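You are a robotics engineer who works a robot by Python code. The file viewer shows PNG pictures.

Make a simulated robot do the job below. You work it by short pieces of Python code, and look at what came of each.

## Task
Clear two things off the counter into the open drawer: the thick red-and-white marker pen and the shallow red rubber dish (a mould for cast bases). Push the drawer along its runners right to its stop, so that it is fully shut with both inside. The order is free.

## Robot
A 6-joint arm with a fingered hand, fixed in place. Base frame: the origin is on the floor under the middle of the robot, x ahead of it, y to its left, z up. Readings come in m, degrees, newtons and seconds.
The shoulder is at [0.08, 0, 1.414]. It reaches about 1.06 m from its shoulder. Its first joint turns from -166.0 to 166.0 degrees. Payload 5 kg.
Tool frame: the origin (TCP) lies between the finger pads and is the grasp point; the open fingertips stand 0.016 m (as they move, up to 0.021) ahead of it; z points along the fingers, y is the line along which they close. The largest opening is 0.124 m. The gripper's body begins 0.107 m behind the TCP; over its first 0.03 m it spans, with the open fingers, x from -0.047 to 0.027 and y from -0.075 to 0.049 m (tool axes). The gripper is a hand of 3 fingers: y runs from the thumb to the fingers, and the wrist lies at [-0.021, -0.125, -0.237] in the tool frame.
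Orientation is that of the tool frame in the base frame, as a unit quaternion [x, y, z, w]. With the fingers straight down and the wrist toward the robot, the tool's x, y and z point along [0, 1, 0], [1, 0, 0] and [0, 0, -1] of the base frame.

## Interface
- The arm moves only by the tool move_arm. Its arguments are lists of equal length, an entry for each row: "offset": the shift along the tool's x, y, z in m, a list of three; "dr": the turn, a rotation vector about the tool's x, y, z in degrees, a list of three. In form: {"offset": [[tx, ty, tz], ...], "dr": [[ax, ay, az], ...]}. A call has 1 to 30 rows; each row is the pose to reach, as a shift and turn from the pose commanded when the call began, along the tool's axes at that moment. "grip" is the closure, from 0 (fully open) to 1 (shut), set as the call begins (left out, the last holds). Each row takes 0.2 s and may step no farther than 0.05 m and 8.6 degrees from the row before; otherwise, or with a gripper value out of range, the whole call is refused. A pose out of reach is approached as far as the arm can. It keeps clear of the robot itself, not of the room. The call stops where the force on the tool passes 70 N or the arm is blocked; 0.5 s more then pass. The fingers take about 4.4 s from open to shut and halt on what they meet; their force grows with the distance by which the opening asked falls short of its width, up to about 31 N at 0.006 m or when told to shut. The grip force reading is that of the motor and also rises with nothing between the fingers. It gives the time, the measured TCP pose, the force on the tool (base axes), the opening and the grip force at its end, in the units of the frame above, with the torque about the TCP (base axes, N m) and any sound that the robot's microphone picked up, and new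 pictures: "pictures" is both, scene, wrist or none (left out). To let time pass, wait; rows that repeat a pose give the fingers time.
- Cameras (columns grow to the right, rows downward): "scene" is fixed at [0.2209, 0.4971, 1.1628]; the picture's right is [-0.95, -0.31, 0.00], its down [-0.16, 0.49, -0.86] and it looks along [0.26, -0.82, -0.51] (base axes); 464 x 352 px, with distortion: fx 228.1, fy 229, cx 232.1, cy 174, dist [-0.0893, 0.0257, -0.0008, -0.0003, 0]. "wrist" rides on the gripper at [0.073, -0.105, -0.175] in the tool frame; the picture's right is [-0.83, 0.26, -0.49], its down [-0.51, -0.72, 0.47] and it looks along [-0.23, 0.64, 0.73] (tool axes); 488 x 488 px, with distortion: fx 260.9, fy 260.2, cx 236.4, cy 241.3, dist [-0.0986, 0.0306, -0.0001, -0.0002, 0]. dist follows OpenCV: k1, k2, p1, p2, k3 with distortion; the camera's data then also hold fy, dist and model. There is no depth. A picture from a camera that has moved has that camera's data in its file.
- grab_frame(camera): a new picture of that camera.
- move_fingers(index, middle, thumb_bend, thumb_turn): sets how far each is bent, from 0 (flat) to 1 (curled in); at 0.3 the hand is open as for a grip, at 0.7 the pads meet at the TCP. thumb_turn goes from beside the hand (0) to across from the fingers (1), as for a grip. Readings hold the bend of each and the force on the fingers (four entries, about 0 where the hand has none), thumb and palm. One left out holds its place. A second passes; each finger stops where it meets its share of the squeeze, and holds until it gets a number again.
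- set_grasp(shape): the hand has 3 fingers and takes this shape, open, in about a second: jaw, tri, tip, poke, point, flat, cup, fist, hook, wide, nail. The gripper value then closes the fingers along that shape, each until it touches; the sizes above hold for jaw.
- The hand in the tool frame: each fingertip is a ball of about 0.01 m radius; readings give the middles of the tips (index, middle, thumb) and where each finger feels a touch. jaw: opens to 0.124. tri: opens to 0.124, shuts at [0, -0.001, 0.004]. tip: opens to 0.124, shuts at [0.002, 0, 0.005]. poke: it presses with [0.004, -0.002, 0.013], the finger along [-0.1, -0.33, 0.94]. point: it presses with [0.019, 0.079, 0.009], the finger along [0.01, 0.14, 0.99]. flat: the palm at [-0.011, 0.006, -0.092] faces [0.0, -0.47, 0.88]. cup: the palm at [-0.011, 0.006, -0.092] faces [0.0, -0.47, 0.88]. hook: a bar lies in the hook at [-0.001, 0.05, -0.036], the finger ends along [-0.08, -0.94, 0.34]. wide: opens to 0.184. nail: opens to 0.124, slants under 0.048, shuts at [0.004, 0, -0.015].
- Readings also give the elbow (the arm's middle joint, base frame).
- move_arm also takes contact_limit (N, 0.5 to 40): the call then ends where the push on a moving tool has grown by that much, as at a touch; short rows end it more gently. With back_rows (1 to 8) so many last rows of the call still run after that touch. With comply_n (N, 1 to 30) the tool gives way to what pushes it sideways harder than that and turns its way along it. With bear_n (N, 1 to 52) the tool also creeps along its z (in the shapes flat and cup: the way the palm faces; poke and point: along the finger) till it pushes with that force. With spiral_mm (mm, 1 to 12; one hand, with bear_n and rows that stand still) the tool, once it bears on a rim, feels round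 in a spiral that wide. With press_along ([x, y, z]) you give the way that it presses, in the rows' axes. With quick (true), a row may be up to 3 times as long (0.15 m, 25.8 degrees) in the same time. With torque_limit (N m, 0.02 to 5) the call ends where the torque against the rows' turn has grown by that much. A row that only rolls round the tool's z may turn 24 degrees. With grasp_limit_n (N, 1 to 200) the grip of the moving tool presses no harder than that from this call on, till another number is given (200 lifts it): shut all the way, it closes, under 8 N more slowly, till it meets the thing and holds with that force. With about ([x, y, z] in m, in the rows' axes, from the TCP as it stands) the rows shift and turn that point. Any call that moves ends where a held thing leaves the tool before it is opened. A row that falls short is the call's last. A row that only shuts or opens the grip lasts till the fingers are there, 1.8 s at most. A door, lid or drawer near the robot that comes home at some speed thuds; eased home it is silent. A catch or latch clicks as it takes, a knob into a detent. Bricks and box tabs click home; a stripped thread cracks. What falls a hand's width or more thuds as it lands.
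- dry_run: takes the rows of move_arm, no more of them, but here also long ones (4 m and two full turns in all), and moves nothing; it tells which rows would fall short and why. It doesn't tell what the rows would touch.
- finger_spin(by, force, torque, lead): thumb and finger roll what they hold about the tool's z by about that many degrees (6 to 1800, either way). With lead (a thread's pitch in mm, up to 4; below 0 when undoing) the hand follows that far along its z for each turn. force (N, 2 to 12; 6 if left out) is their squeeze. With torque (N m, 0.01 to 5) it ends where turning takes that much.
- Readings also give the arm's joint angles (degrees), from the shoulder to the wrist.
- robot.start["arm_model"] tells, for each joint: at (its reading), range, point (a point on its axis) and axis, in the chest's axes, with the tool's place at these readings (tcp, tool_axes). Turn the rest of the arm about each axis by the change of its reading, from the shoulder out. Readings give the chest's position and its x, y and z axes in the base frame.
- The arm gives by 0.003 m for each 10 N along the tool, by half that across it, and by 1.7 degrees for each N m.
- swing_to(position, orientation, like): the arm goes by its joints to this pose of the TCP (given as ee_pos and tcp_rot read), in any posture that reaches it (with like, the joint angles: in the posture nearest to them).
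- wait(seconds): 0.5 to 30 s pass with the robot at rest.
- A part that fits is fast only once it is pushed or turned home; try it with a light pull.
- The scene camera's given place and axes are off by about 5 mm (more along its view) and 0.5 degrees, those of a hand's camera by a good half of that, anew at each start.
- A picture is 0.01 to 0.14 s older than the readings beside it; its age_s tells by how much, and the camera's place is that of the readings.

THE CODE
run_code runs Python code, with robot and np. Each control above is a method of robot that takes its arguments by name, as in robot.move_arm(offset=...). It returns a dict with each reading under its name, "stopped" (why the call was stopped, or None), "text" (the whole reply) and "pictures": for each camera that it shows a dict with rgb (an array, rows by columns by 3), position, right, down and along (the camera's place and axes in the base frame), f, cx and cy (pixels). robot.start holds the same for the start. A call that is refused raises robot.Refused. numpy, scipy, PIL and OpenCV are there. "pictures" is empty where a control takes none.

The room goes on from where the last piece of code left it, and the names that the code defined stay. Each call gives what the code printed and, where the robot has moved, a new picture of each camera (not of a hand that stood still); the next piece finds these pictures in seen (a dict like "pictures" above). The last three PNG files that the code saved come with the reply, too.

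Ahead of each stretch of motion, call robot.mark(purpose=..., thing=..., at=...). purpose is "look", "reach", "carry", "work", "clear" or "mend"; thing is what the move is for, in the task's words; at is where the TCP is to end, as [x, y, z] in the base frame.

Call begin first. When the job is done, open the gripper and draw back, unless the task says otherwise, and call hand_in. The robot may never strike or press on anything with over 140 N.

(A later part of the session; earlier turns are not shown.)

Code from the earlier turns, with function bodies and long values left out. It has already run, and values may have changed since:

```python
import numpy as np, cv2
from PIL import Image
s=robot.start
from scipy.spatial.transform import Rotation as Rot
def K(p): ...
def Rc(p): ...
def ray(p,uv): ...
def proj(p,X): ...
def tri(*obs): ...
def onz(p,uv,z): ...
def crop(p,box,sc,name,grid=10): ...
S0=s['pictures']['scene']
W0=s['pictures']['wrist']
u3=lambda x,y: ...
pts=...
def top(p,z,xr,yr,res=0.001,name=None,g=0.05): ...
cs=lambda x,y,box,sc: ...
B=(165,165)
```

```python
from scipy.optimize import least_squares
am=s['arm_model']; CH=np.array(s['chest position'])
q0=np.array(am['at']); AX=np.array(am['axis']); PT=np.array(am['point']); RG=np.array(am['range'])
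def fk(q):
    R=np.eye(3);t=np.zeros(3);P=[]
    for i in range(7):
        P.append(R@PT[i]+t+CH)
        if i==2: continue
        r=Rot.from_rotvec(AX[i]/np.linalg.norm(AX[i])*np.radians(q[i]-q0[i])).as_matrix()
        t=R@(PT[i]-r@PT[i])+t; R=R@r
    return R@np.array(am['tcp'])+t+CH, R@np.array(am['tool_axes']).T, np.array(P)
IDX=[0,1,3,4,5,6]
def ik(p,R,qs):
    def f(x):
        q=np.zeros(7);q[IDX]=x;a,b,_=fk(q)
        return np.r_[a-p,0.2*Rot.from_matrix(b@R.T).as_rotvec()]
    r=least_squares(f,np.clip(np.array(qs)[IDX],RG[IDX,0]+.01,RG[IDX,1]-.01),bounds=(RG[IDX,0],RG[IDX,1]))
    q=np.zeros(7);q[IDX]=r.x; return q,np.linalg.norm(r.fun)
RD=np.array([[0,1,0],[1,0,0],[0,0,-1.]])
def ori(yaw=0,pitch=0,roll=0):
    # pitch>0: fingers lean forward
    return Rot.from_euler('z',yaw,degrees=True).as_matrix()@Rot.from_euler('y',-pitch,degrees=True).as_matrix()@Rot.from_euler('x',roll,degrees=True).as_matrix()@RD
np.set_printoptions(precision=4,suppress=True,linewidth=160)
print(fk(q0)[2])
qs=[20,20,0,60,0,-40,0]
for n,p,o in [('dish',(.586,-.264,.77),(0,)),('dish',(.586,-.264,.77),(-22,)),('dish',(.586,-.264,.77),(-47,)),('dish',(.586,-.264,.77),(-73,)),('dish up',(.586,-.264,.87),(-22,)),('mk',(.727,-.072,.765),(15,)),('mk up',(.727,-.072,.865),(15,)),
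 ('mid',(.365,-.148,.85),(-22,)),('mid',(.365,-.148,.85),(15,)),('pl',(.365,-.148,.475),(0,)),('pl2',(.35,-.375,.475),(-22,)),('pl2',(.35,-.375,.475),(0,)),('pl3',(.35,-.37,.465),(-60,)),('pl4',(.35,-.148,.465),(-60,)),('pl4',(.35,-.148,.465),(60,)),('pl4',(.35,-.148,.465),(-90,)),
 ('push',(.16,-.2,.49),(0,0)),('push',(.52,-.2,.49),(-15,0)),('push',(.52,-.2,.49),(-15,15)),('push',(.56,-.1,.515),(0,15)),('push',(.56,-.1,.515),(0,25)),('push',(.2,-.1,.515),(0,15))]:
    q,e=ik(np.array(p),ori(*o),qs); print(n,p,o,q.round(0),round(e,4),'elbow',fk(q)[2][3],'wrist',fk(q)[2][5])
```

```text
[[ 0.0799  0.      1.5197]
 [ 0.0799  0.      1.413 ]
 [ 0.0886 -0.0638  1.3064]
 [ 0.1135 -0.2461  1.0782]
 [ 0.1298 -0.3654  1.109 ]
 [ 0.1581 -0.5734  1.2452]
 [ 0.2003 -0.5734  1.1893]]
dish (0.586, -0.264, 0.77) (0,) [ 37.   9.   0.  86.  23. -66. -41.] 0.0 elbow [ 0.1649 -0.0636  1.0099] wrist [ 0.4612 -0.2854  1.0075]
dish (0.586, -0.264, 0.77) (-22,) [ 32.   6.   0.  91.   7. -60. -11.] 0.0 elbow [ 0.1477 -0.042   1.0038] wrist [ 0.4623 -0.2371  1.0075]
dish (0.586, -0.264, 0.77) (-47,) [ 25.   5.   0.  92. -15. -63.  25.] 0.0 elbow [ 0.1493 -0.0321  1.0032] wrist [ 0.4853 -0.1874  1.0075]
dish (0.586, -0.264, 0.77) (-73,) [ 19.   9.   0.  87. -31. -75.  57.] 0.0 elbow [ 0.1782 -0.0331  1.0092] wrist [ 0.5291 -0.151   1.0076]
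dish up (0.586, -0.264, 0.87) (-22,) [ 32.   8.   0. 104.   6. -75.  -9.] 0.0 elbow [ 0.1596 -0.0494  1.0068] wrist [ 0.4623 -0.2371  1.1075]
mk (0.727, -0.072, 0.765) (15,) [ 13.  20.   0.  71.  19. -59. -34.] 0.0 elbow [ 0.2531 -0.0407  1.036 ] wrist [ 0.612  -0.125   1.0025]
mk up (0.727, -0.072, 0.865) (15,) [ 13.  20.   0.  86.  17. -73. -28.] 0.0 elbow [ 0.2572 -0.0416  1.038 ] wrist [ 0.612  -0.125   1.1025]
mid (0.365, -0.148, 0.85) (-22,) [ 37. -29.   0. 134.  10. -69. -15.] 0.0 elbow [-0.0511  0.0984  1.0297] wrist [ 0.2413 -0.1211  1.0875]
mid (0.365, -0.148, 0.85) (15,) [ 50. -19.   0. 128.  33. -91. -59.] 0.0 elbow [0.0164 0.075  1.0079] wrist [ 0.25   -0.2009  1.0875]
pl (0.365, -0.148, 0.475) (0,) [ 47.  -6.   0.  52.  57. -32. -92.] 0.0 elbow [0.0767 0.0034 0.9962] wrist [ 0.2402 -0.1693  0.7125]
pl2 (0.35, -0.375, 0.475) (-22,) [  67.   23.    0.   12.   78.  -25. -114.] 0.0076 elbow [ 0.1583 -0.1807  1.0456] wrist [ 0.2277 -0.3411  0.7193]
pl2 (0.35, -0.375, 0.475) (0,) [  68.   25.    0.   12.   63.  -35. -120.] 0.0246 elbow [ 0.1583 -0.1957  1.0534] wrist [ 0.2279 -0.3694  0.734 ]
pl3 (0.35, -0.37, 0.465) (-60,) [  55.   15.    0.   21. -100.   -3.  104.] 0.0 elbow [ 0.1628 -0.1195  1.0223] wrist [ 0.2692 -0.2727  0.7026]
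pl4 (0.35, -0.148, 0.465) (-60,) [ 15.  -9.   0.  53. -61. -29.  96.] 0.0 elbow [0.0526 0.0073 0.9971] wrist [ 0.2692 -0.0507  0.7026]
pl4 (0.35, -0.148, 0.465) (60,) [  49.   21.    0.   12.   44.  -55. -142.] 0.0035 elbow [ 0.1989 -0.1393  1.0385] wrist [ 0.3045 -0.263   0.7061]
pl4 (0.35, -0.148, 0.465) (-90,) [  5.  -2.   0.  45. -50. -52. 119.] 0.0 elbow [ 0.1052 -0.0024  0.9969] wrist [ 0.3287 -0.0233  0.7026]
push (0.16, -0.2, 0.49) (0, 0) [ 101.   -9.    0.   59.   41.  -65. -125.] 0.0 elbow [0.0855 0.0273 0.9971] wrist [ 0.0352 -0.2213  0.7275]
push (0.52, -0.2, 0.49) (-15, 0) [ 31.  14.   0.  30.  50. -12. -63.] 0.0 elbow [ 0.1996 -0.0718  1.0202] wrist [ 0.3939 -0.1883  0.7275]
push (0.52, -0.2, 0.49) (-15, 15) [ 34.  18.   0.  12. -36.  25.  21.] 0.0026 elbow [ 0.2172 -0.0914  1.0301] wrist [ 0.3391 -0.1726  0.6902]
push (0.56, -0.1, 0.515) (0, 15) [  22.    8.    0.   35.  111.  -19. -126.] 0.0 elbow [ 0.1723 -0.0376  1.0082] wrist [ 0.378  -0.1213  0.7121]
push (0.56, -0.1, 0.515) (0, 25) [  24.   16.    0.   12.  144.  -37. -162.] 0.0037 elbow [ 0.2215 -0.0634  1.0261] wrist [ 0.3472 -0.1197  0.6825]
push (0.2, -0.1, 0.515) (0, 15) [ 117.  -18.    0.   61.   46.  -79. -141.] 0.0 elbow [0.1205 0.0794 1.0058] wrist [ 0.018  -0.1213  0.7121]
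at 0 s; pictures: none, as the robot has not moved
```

```python
cur={'p':np.array(s['ee_pos']),'R':Rot.from_quat(s['tcp_rot']).as_matrix()}
def rows(poses):
    off=[(cur['R'].T@(np.array(p)-cur['p'])).tolist() for p,R in poses]
    dr=[np.degrees(Rot.from_matrix(cur['R'].T@R).as_rotvec()).tolist() for p,R in poses]
    return dict(offset=off,dr=dr)
def dry(poses): print(robot.dry_run(**rows(poses))['text'])
dry([((.586,-.264,.88),ori(-48)),((.586,-.264,.77),ori(-48)),((.586,-.264,.83),ori(-48)),((.36,-.37,.82),ori(-40)),((.35,-.37,.47),ori(-40))])
dry([((.586,-.264,.88),ori(-48)),((.586,-.264,.77),ori(-48)),((.586,-.264,.83),ori(-48)),((.365,-.148,.82),ori(-10)),((.365,-.148,.47),ori(0))])
dry([((.727,-.072,.88),ori(15)),((.727,-.072,.765),ori(15)),((.727,-.072,.83),ori(15)),((.365,-.148,.82),ori(-40)),((.365,-.148,.46),ori(-60))])
dry([((.727,-.072,.88),ori(15)),((.727,-.072,.765),ori(15)),((.727,-.072,.83),ori(15)),((.35,-.3,.82),ori(-60)),((.35,-.36,.46),ori(-80))])
for z in (0.2,0.3,0.35,0.4): print(z,onz(S0,u3(1115,1000),z),onz(S0,u3(845,778),z))
for tgt,yaws in [((.35,-.37),(-30,-40,-48,-60,-75,-90)),((.365,-.148),(0,-20,-40,-60,-75,-90))]:
  for yw in yaws:
    q=np.array(qs,float);out=[]
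    for z in (.82,.75,.7,.65,.6,.55,.5,.47):
        q,e=ik(np.array([*tgt,z]),ori(yw),q); out.append((int(q[3]),int(q[4]),int(q[5])))
    print(tgt,yw,out,round(e,4))
```

```text
every row is in reach
fingertips at the last pose, as now bent (base frame): [[0.41, -0.409, 0.467], [0.394, -0.429, 0.466], [0.294, -0.324, 0.469]]
every row is in reach
fingertips at the last pose, as now bent (base frame): [[0.436, -0.139, 0.467], [0.437, -0.164, 0.466], [0.293, -0.148, 0.469]]
would fall short: row 4, 5 (row 4: the arm would meet the robot's body; short by 0.106 m and 16.0 degrees; another posture of the arm reaches the last pose)
fingertips at the last pose, as now bent (base frame): [[0.408, -0.205, 0.457], [0.387, -0.219, 0.456], [0.329, -0.086, 0.459]]
every row is in reach
fingertips at the last pose, as now bent (base frame): [[0.371, -0.429, 0.457], [0.346, -0.434, 0.456], [0.337, -0.289, 0.459]]
0.2 [-0.1758 -0.0543  0.2   ] [ 0.2162 -0.3128  0.2   ]
0.3 [-0.1346  0.0029  0.3   ] [ 0.2167 -0.2287  0.3   ]
0.35 [-0.114   0.0316  0.35  ] [ 0.2169 -0.1867  0.35  ]
0.4 [-0.0934  0.0602  0.4   ] [ 0.2172 -0.1446  0.4   ]
(0.35, -0.37) -30 [(111, 21, -75), (101, 22, -64), (93, 24, -57), (83, 26, -50), (72, 30, -43), (58, 36, -35), (38, 51, -26), (11, 86, -19)] 0.0043
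(0.35, -0.37) -40 [(113, 13, -71), (103, 15, -60), (95, 16, -53), (85, 18, -45), (74, 21, -37), (61, 27, -29), (42, 42, -19), (18, 86, -13)] 0.0
(0.35, -0.37) -48 [(114, 7, -69), (104, 8, -58), (96, 9, -50), (86, 10, -43), (75, 12, -34), (62, 16, -26), (44, 27, -15), (24, 73, -7)] 0.0
(0.35, -0.37) -60 [(115, -3, -68), (105, -3, -57), (96, -3, -49), (87, -4, -42), (76, -5, -33), (63, -6, -24), (45, -12, -13), (27, -45, -3)] 0.0
(0.35, -0.37) -75 [(115, -15, -71), (104, -17, -61), (96, -18, -54), (87, -20, -46), (76, -24, -39), (62, -30, -30), (44, -44, -21), (25, -72, -15)] 0.0
(0.35, -0.37) -90 [(113, -25, -78), (103, -27, -69), (94, -28, -62), (85, -31, -55), (74, -34, -48), (60, -40, -41), (41, -52, -32), (11, -80, -25)] 0.0002
(0.365, -0.148) 0 [(126, 26, -76), (115, 28, -66), (107, 30, -60), (97, 32, -53), (87, 36, -47), (75, 41, -41), (61, 49, -34), (50, 58, -30)] 0.0
(0.365, -0.148) -20 [(129, 11, -65), (118, 13, -54), (109, 14, -47), (100, 16, -40), (90, 19, -33), (78, 24, -26), (64, 35, -18), (53, 50, -13)] 0.0
(0.365, -0.148) -40 [(129, -9, -63), (118, -10, -53), (110, -11, -46), (100, -13, -39), (90, -16, -32), (79, -20, -24), (65, -30, -16), (54, -45, -12)] 0.0
(0.365, -0.148) -60 [(128, -26, -74), (117, -28, -65), (109, -30, -58), (99, -32, -52), (89, -36, -46), (77, -41, -40), (63, -50, -34), (53, -58, -30)] 0.0
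(0.365, -0.148) -75 [(126, -33, -86), (115, -34, -77), (107, -35, -71), (97, -37, -65), (87, -39, -59), (75, -43, -53), (61, -49, -47), (49, -54, -42)] 0.0
(0.365, -0.148) -90 [(123, -37, -97), (112, -36, -89), (104, -37, -83), (94, -37, -77), (84, -39, -71), (72, -41, -64), (57, -45, -57), (45, -48, -52)] 0.0
at 0 s; pictures: scene, wrist
```

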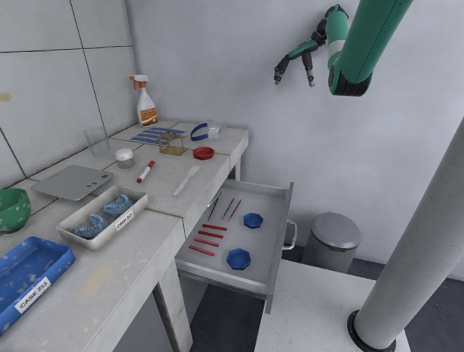

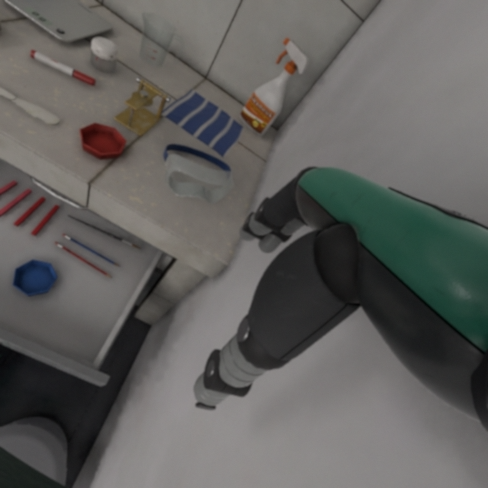

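```python
from scipy.interpolate import PchipInterpolator
cur['e']=np.array([0.,0,0])
def plan(wps,step=0.04,astep=7.0,ramp=2.5):
    # wps: list of (x,y,z,yaw,pitch,roll); smooth path from cur through them
    W=np.array([np.r_[cur['p'],cur['e']]]+[np.r_[w,np.zeros(6-len(w))] for w in wps],float)
    d=lambda A:np.maximum(np.linalg.norm(np.diff(A[:,:3],axis=0),axis=1)/step,np.linalg.norm(np.diff(A[:,3:],axis=0),axis=1)/astep)
    u=np.r_[0,np.cumsum(d(W)+1e-9)]; f=PchipInterpolator(u,W); uu=np.linspace(0,u[-1],1000); D=f(uu)
    L=np.r_[0,np.cumsum(d(D))]
    for n in range(1,200):
        k=np.arange(n); v=np.minimum(1,np.minimum((k+.7)/ramp,(n-k-.3)/ramp))
        if v.sum()>=L[-1]: break
    return f(np.interp(np.cumsum(v)/v.sum()*L[-1],L,uu))
def P2(path): return [(w[:3],ori(*w[3:])) for w in path]
def show(r):
    print({k:v for k,v in r.items() if k not in('pictures','text','chest position','chest axes')})
def go(path,**kw):
    global last
    r=robot.move_arm(**rows(P2(path)),**kw); last=r
    cur['p']=path[-1][:3].copy(); cur['e']=path[-1][3:].copy(); cur['R']=ori(*cur['e'])
    if r['stopped']: cur['p']=np.array(r['ee_pos'])
    show(r); return r
path=plan([(.53,-.31,.93,-40),(.586,-.264,.85,-48)])
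print(len(path)); dry(P2(path))
robot.mark(purpose='reach',thing='shallow red rubber dish',at=[.586,-.264,.776])
r=go(path)
```

```text
14
every row is in reach
fingertips at the last pose, as now bent (base frame): [[0.64, -0.311, 0.847], [0.622, -0.328, 0.846], [0.538, -0.211, 0.849]]
{'stopped': None, 't': 3.3, 'ee_pos': [0.5849, -0.2635, 0.8501], 'tcp_rot': [0.933, 0.361, 0.001, 0.001], 'contact_force': [0.3, 0.1, -0.6], 'ft_torque': [-0.01, -0.01, -0.02], 'grip_width': 0.1235, 'grasp_force': 0.0, 'shape': 'jaw', 'bend': [0.3, 0.3, 0.3, 0.97], 'finger forces': [0.0, 0.0, 0.1, 0.1, 0.1, 0.0], 'fingertips': [[0.0102, 0.0713, 0.0044], [-0.0166, 0.0721, 0.0049], [0.0, -0.0717, 0.0023]], 'joint angles': [24.5, 6.2, 0.0, 102.8, -14.3, -74.6, 22.7], 'elbow': [0.1575, -0.0321, 1.0064], "joints allow a turn about the tool's z of": [80.0, -140.0]}
at 3 s; pictures: scene, wrist
```

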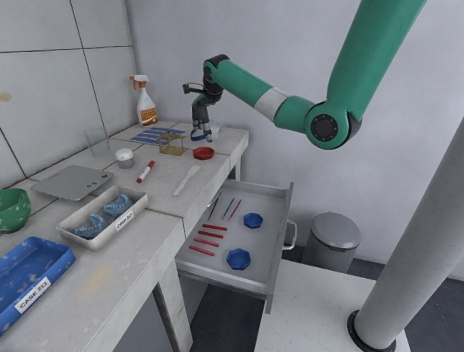

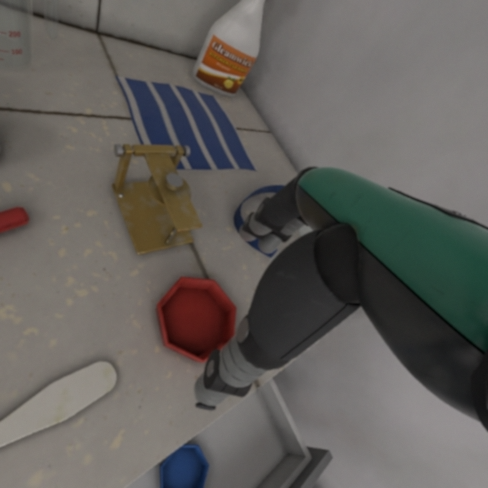

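```python
W1=seen['wrist'];S1=seen['scene']
crop(W1,(140,260,260,380),9,'a.png')
Image.fromarray(np.vstack([top(W1,.754,(.45,.95),(-.6,.2),.0008),top(W0,.754,(.45,.95),(-.6,.2),.0008)])).save('b.png')
Image.fromarray(np.hstack([top(p,.774,(.51,.67),(-.34,-.18),.0003,g=.02) for p in (W1,W0,S0)])).save('c.png')
```

```text
at 3 s; pictures: a.png, b.png, c.png
```

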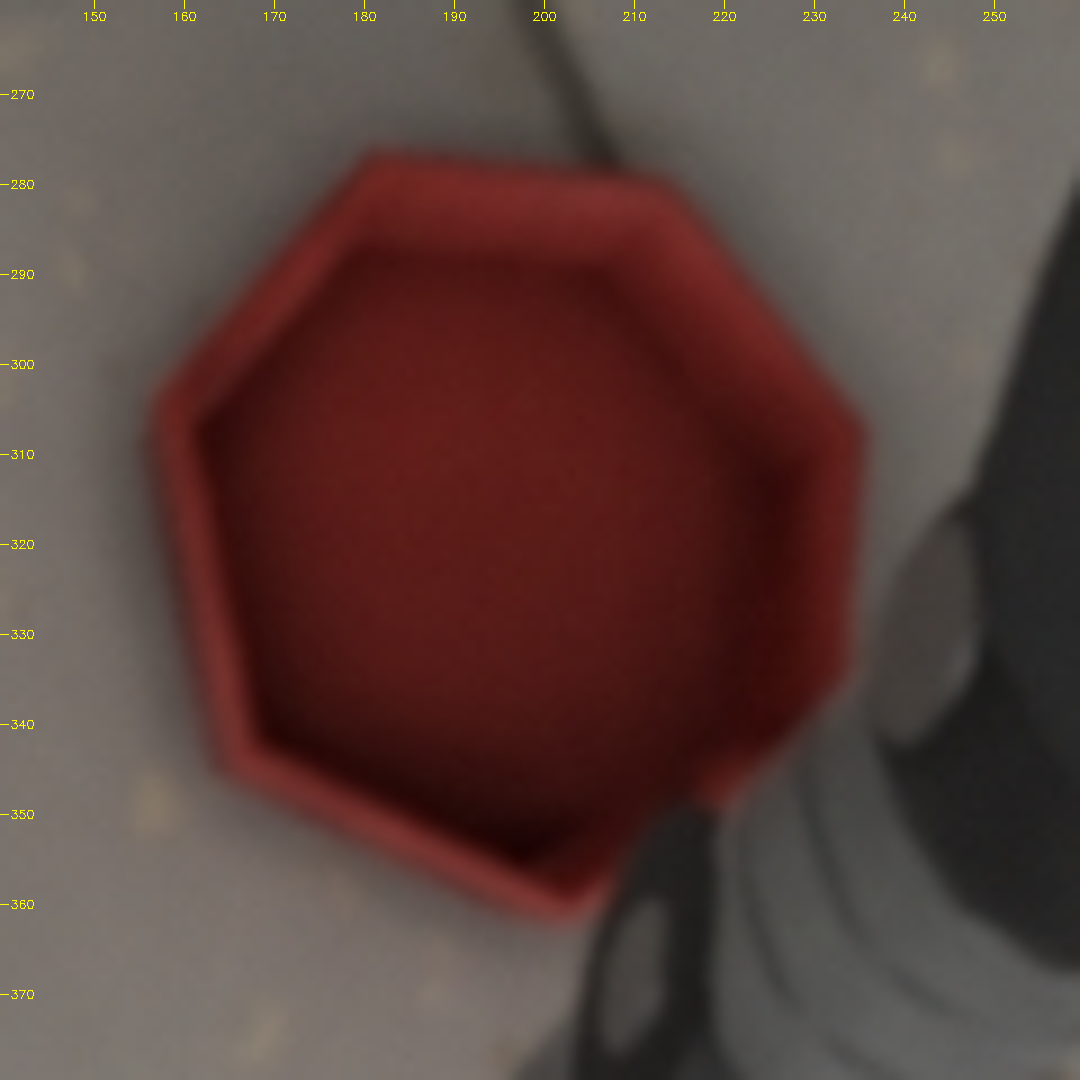

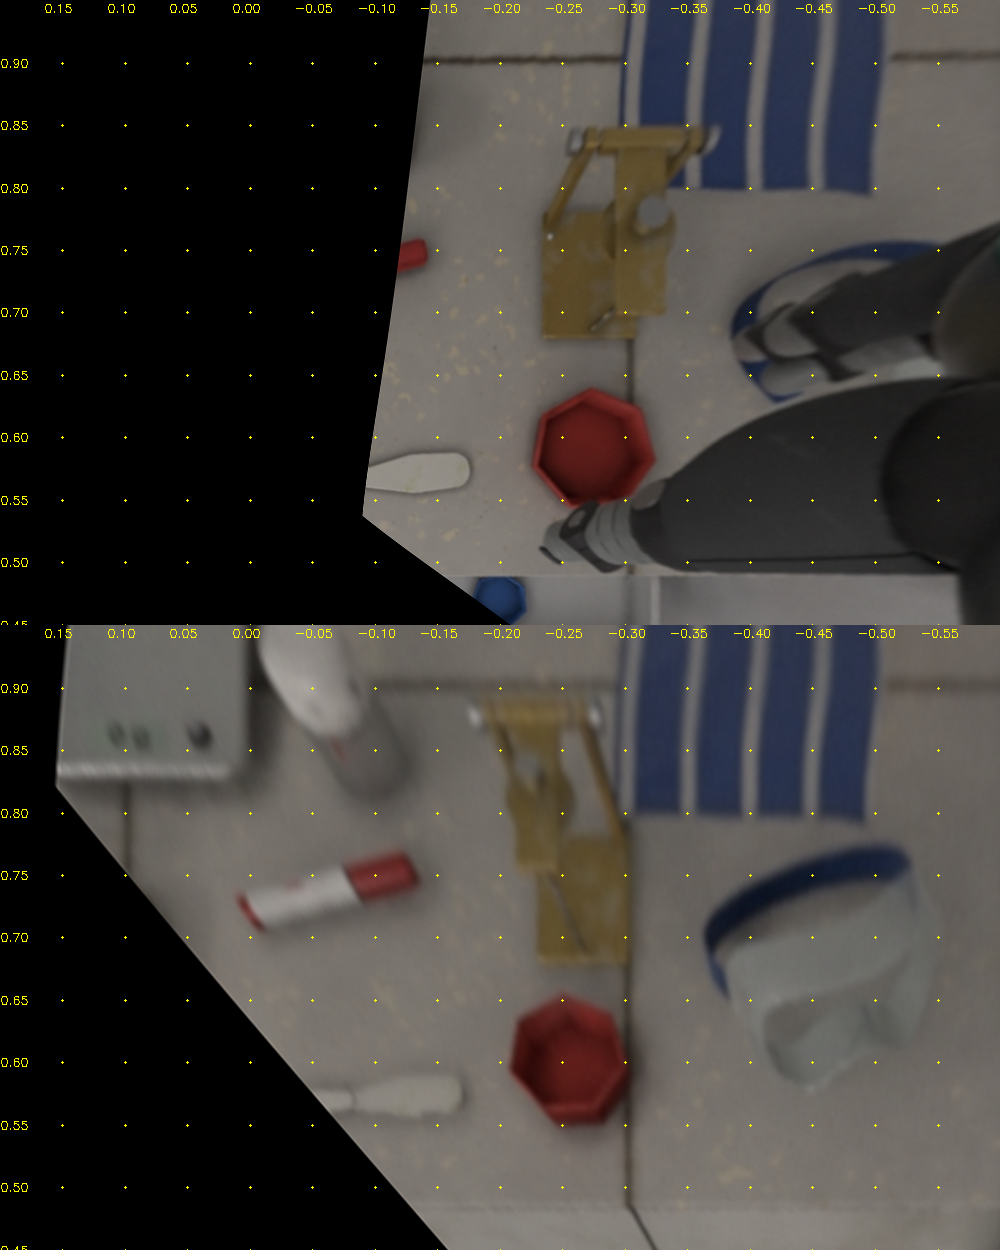

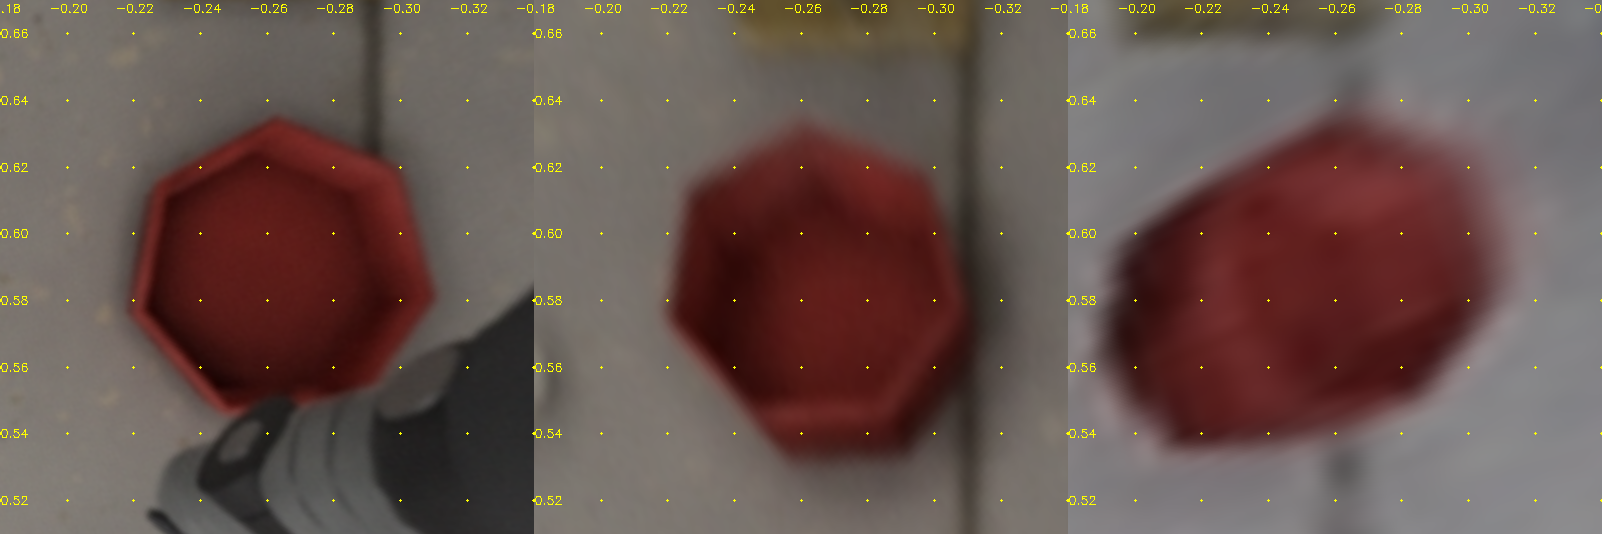

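```python
robot.mark(purpose='reach',thing='shallow red rubber dish',at=[.590,-.2625,.776])
path=plan([(.590,-.2625,.81,-48),(.590,-.2625,.776,-48)],step=.018)
r=go(path,grip=0.08)
path=np.array([path[-1]]*7)
r=go(path,grip=1.0,grasp_limit_n=9)
```

```text
{'stopped': None, 't': 5.2, 'ee_pos': [0.591, -0.2622, 0.7757], 'tcp_rot': [0.934, 0.356, 0.0, 0.0], 'contact_force': [-0.6, -0.2, -0.4], 'ft_torque': [-0.02, -0.03, -0.02], 'grip_width': 0.1167, 'grasp_force': 0.1, 'shape': 'jaw', 'bend': [0.33, 0.33, 0.33, 0.98], 'finger forces': [0.0, 0.1, 0.1, 0.1, 0.0, 0.0], 'fingertips': [[0.008, 0.0644, 0.0056], [-0.0161, 0.0658, 0.0057], [-0.0001, -0.0682, 0.003]], 'joint angles': [24.0, 5.7, 0.0, 91.8, -16.0, -63.9, 26.9], 'elbow': [0.1521, -0.0309, 1.0071], "joints allow a turn about the tool's z of": [130.0, -150.0]}
{'stopped': None, 't': 8.2, 'ee_pos': [0.5911, -0.2622, 0.7759], 'tcp_rot': [0.934, 0.356, 0.0, 0.0], 'contact_force': [0.1, -0.2, 0.4], 'mean force': [0.01, -0.05, -0.06], 'ft_torque': [0.02, -0.02, 0.02], 'grip_width': 0.0858, 'grasp_force': 9.4, 'shape': 'jaw', 'bend': [0.41, 0.41, 0.43, 0.99], 'finger forces': [4.8, 3.6, 0.0, 0.0, 8.0, 0.1], 'fingertips': [[0.0089, 0.0547, 0.0047], [-0.0166, 0.0549, 0.0042], [0.0003, -0.0535, 0.004]], 'touch': [[0.0081, 0.0465, 0.0049], [-0.0131, 0.0467, 0.0056], [0.0, -0.0458, 0.0057]], 'joint angles': [24.0, 5.7, 0.0, 91.9, -16.0, -63.9, 26.9], 'elbow': [0.1521, -0.0309, 1.0071], "joints allow a turn about the tool's z of": [130.0, -150.0]}
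at 8 s; pictures: scene, wrist
```

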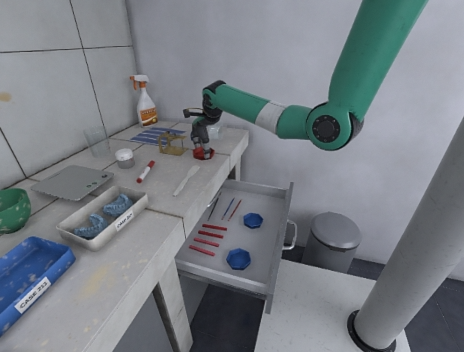

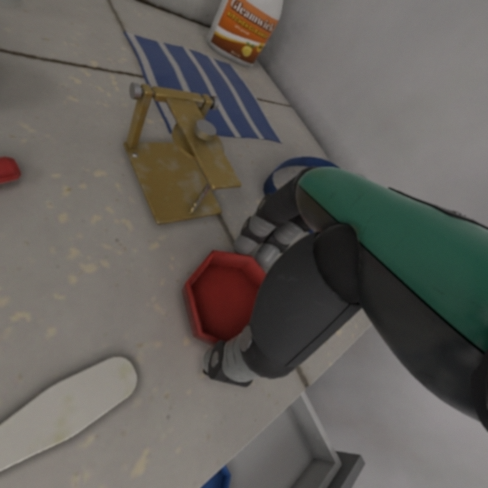

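```python
W2=seen['wrist'];S2=seen['scene']
crop(W2,(165,200,325,400),6,'a.png'); crop(S2,(180,125,230,170),20,'b.png')
V1=[cs(x,y,(140,260),9) for x,y in [(213,772),(148,408),(368,145),(668,178),(870,420),(852,680),(570,928)]]
V0=[cs(x,y,(10,20),8) for x,y in [(560,878),(680,823),(838,865),(930,968),(888,1065),(728,1080),(583,995)]]
for a,b in zip(V0,V1): print(tri((W0,a),(W1,b)))
Image.fromarray(np.hstack([top(p,.755,(.48,.83),(-.35,-.1),.0005,g=.05) for p in (W2,W1,W0)])).save('c.png')
```

```text
(array([ 0.5763, -0.2187,  0.7712]), [0.0002, 0.0002])
(array([ 0.6146, -0.226 ,  0.7732]), [0.0004, 0.0004])
(array([ 0.6344, -0.2613,  0.774 ]), [0.0018, 0.0018])
(array([ 0.6189, -0.2983,  0.7739]), [0.0014, 0.0014])
(array([ 0.5802, -0.3101,  0.7738]), [0.0018, 0.0018])
(array([ 0.5505, -0.2884,  0.7738]), [0.0054, 0.0054])
(array([ 0.545 , -0.2473,  0.7732]), [0.0004, 0.0004])
at 8 s; pictures: a.png, b.png, c.png
```

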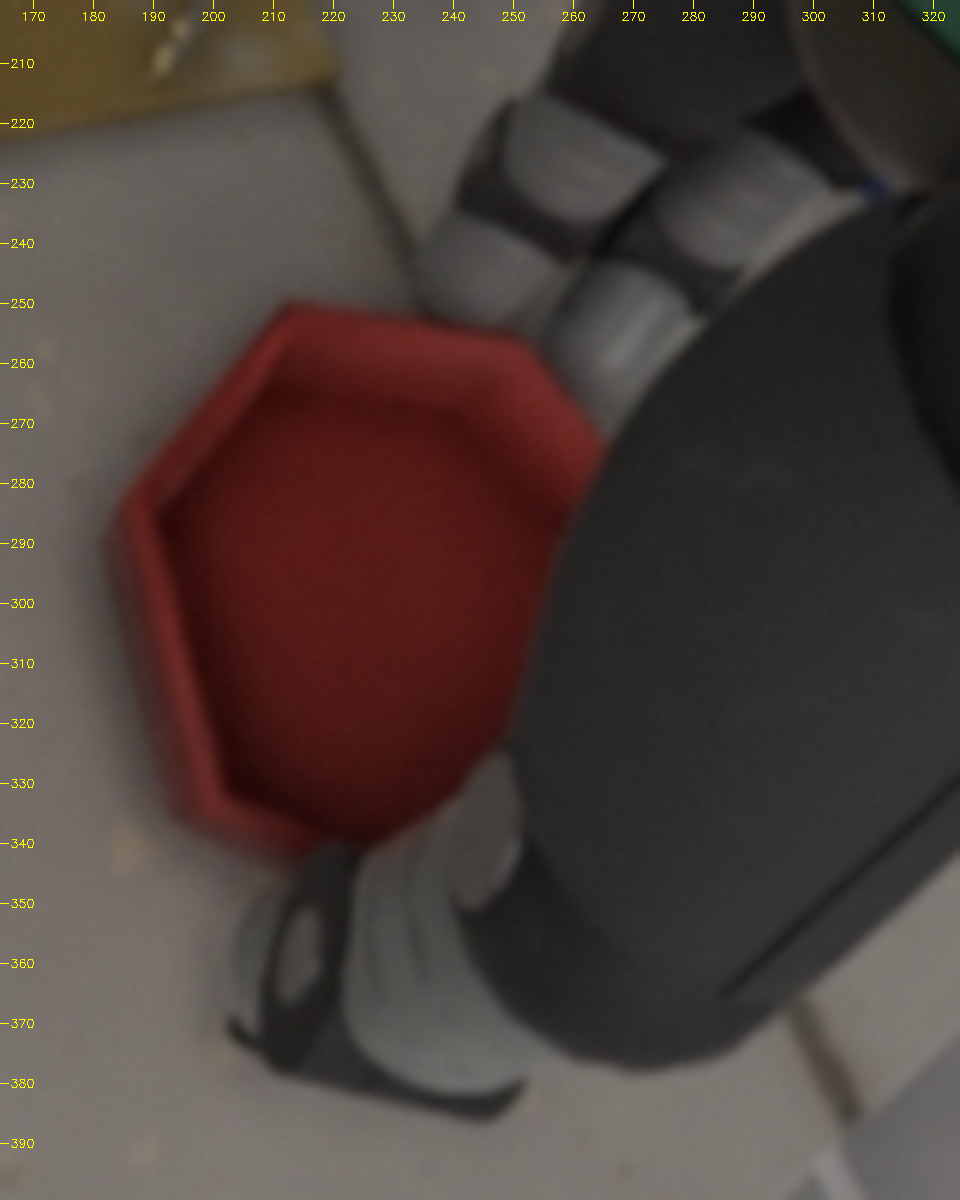

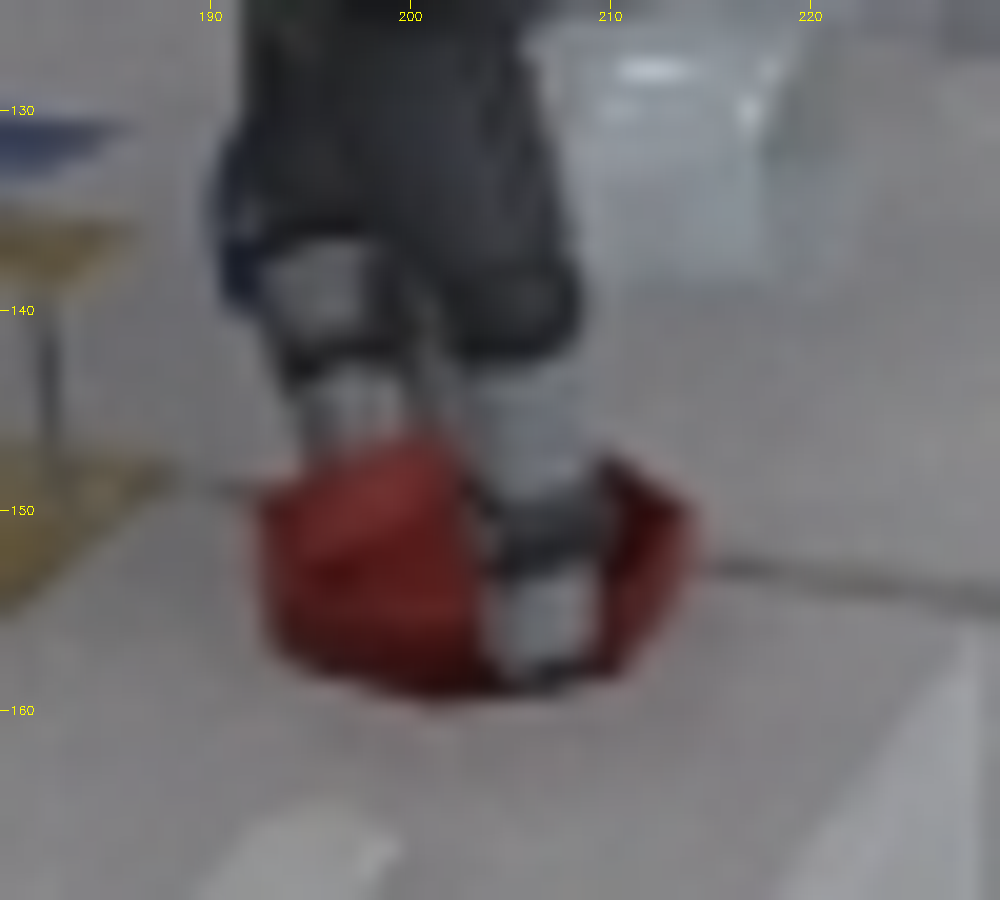

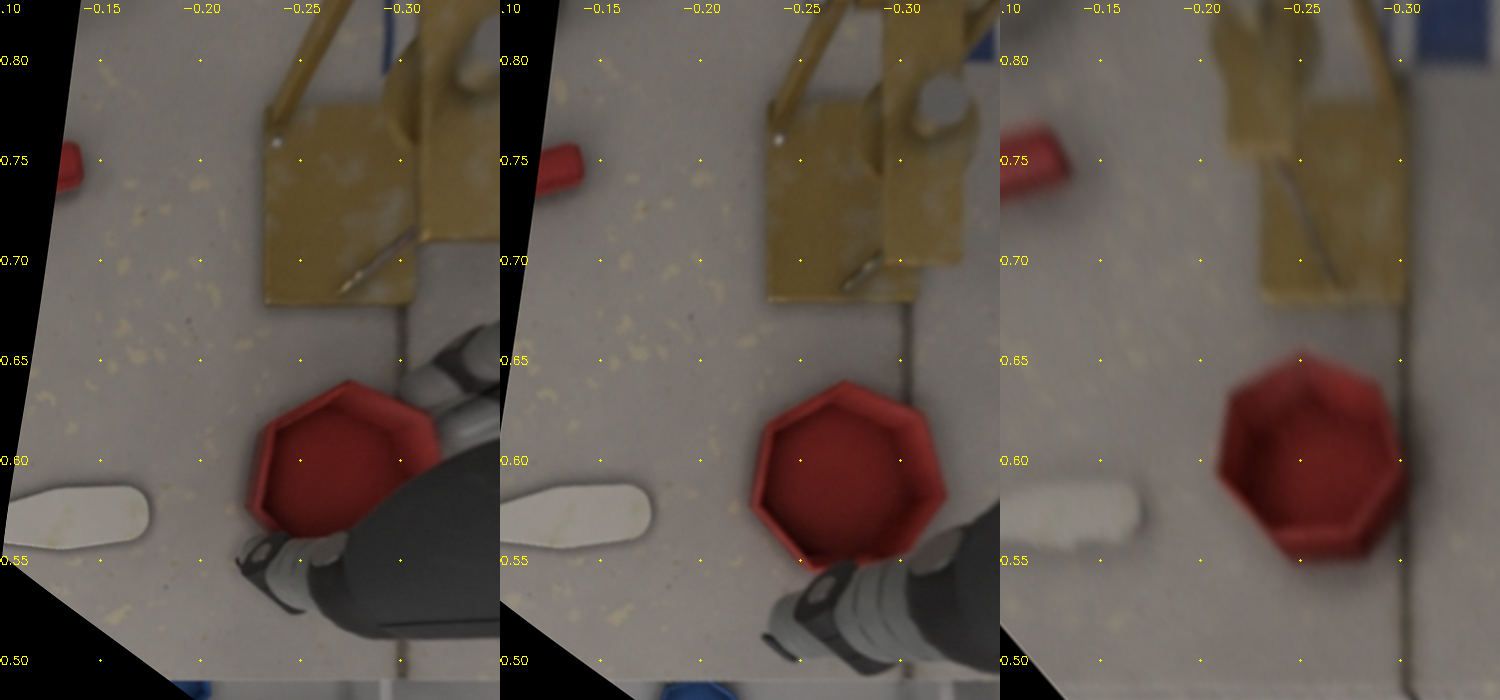

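```python
robot.mark(purpose='carry',thing='shallow red rubber dish',at=[.36,-.148,.48])
path=plan([(.588,-.2615,.795,-48),(.575,-.256,.812,-45)],step=.015)
r=go(path,pictures='wrist')
crop(r['pictures']['wrist'],(165,200,325,400),6,'a.png')
path=plan([(.45,-.19,.812,-18),(.375,-.155,.76,-3),(.36,-.148,.66,0),(.36,-.148,.53,0)],step=.03)
print(len(path)); dry(P2(path)); print(path)
```

```text
{'stopped': None, 't': 9.6, 'ee_pos': [0.5756, -0.2571, 0.8109], 'tcp_rot': [0.924, 0.382, 0.001, 0.0], 'contact_force': [-0.6, 0.6, -0.5], 'ft_torque': [0.02, -0.01, -0.01], 'grip_width': 0.0858, 'grasp_force': 9.0, 'shape': 'jaw', 'bend': [0.41, 0.42, 0.43, 0.99], 'finger forces': [4.8, 3.4, 0.0, 0.0, 8.1, 0.0], 'fingertips': [[0.0089, 0.0547, 0.0047], [-0.0166, 0.0549, 0.0042], [0.0015, -0.0527, 0.0032]], 'touch': [[0.0073, 0.0472, 0.005], [-0.0133, 0.0468, 0.006], [0.0011, -0.0449, 0.0057]], 'joint angles': [25.1, 3.5, 0.0, 99.9, -12.7, -68.6, 20.9], 'elbow': [0.1379, -0.0307, 0.9999], "joints allow a turn about the tool's z of": [100.0, -190.0]}
18
every row is in reach
fingertips at the last pose, as now bent (base frame): [[0.414, -0.139, 0.526], [0.414, -0.164, 0.526], [0.307, -0.147, 0.527]]
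[[  0.5677  -0.2519   0.812  -43.3705   0.       0.    ]
 [  0.5499  -0.2422   0.812  -39.4279   0.       0.    ]
 [  0.5237  -0.228    0.812  -33.6719   0.       0.    ]
 [  0.4973  -0.214    0.812  -27.973    0.       0.    ]
 [  0.4708  -0.2004   0.812  -22.3403   0.       0.    ]
 [  0.4441  -0.1871   0.8116 -16.7912   0.       0.    ]
 [  0.4186  -0.175    0.8025 -11.6333   0.       0.    ]
 [  0.3957  -0.1645   0.7867  -7.085    0.       0.    ]
 [  0.3773  -0.156    0.765   -3.4484   0.       0.    ]
 [  0.3686  -0.152    0.7368  -1.7122   0.       0.    ]
 [  0.3634  -0.1496   0.7076  -0.6895   0.       0.    ]
 [  0.3606  -0.1483   0.6779  -0.1109   0.       0.    ]
 [  0.36    -0.148    0.6481   0.       0.       0.    ]
 [  0.36    -0.148    0.6183   0.       0.       0.    ]
 [  0.36    -0.148    0.5885   0.       0.       0.    ]
 [  0.36    -0.148    0.5586   0.       0.       0.    ]
 [  0.36    -0.148    0.5384   0.       0.       0.    ]
 [  0.36    -0.148    0.53     0.       0.       0.    ]]
at 10 s; pictures: scene, wrist, a.png
```

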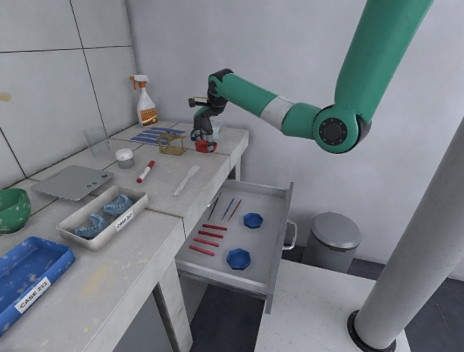

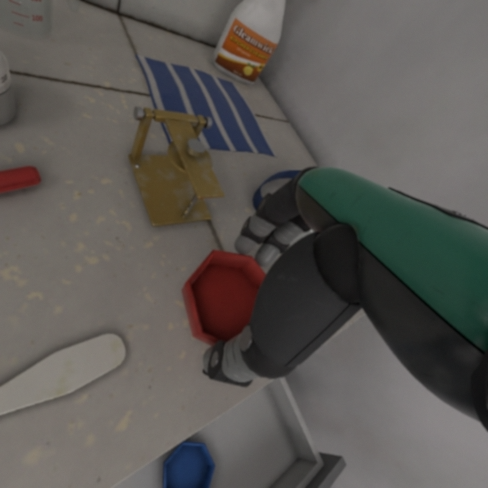

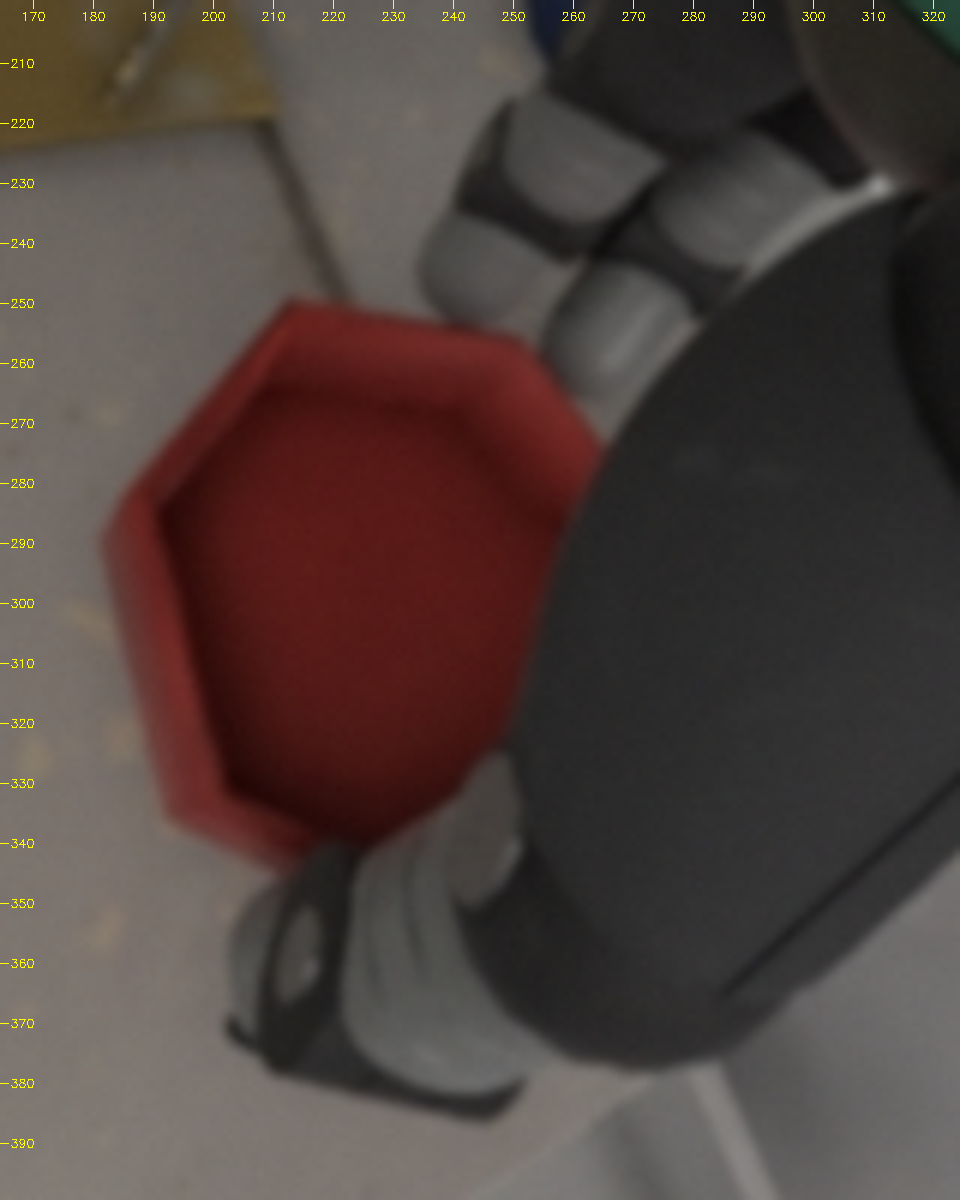

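```python
W3=seen['wrist']
path=plan([(.45,-.19,.812,-18),(.375,-.153,.76,-3),(.36,-.145,.66,0),(.36,-.145,.515,0)],step=.03)
r=go(path)
```

```text
{'stopped': None, 't': 13.8, 'ee_pos': [0.3593, -0.1436, 0.5142], 'tcp_rot': [0.708, 0.706, -0.001, -0.004], 'contact_force': [0.1, 0.0, -0.3], 'ft_torque': [0.01, -0.01, 0.0], 'grip_width': 0.0867, 'grasp_force': 8.9, 'shape': 'jaw', 'bend': [0.41, 0.41, 0.43, 0.99], 'finger forces': [4.5, 3.9, 0.0, 0.1, 7.9, 0.0], 'fingertips': [[0.0076, 0.0539, 0.0043], [-0.0153, 0.0541, 0.0053], [0.0015, -0.0527, 0.0032]], 'touch': [[0.0078, 0.0477, 0.0065], [-0.0131, 0.0472, 0.0058], [0.0004, -0.0455, 0.0072]], 'joint angles': [46.8, -12.0, 0.0, 66.2, 46.7, -36.9, -80.5], 'elbow': [0.0486, 0.0332, 0.9996], "joints allow a turn about the tool's z of": [20.0, -110.0]}
at 14 s; pictures: scene, wrist
```

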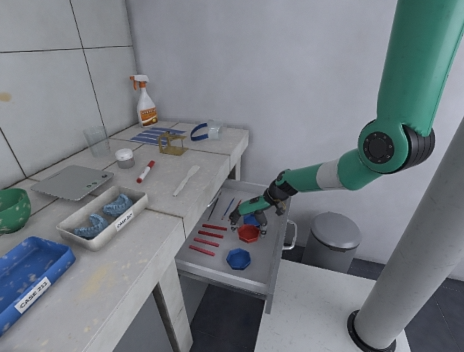

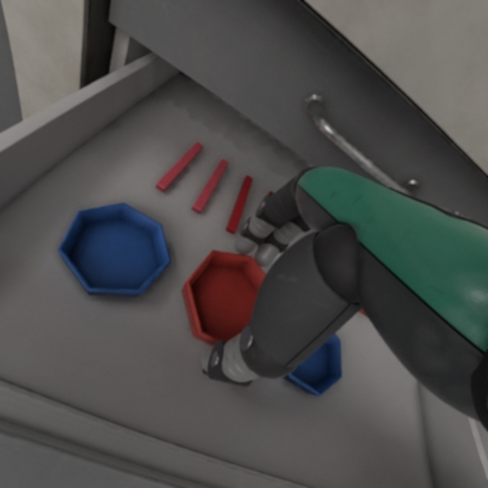

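```python
W4=seen['wrist'];S4=seen['scene']
Image.fromarray(W4['rgb']).resize((1464,1464),Image.BICUBIC).save('a.png')
Image.fromarray(np.hstack([top(p,.46,(.2,.65),(-.4,.1),.0008) for p in (W4,S0)])).save('b.png')
print(tri((W4,(161,188)),(S0,cs(395,718,B,8))),tri((W4,(200,146)),(S0,cs(196,652,B,8))))
print(onz(W4,(116,250),.475))
```

```text
(array([ 0.466 , -0.0378,  0.4598]), [0.0008, 0.0008]) (array([ 0.5756, -0.0452,  0.4588]), [0.0008, 0.0008])
[ 0.3626 -0.0405  0.475 ]
at 14 s; pictures: a.png, b.png
```

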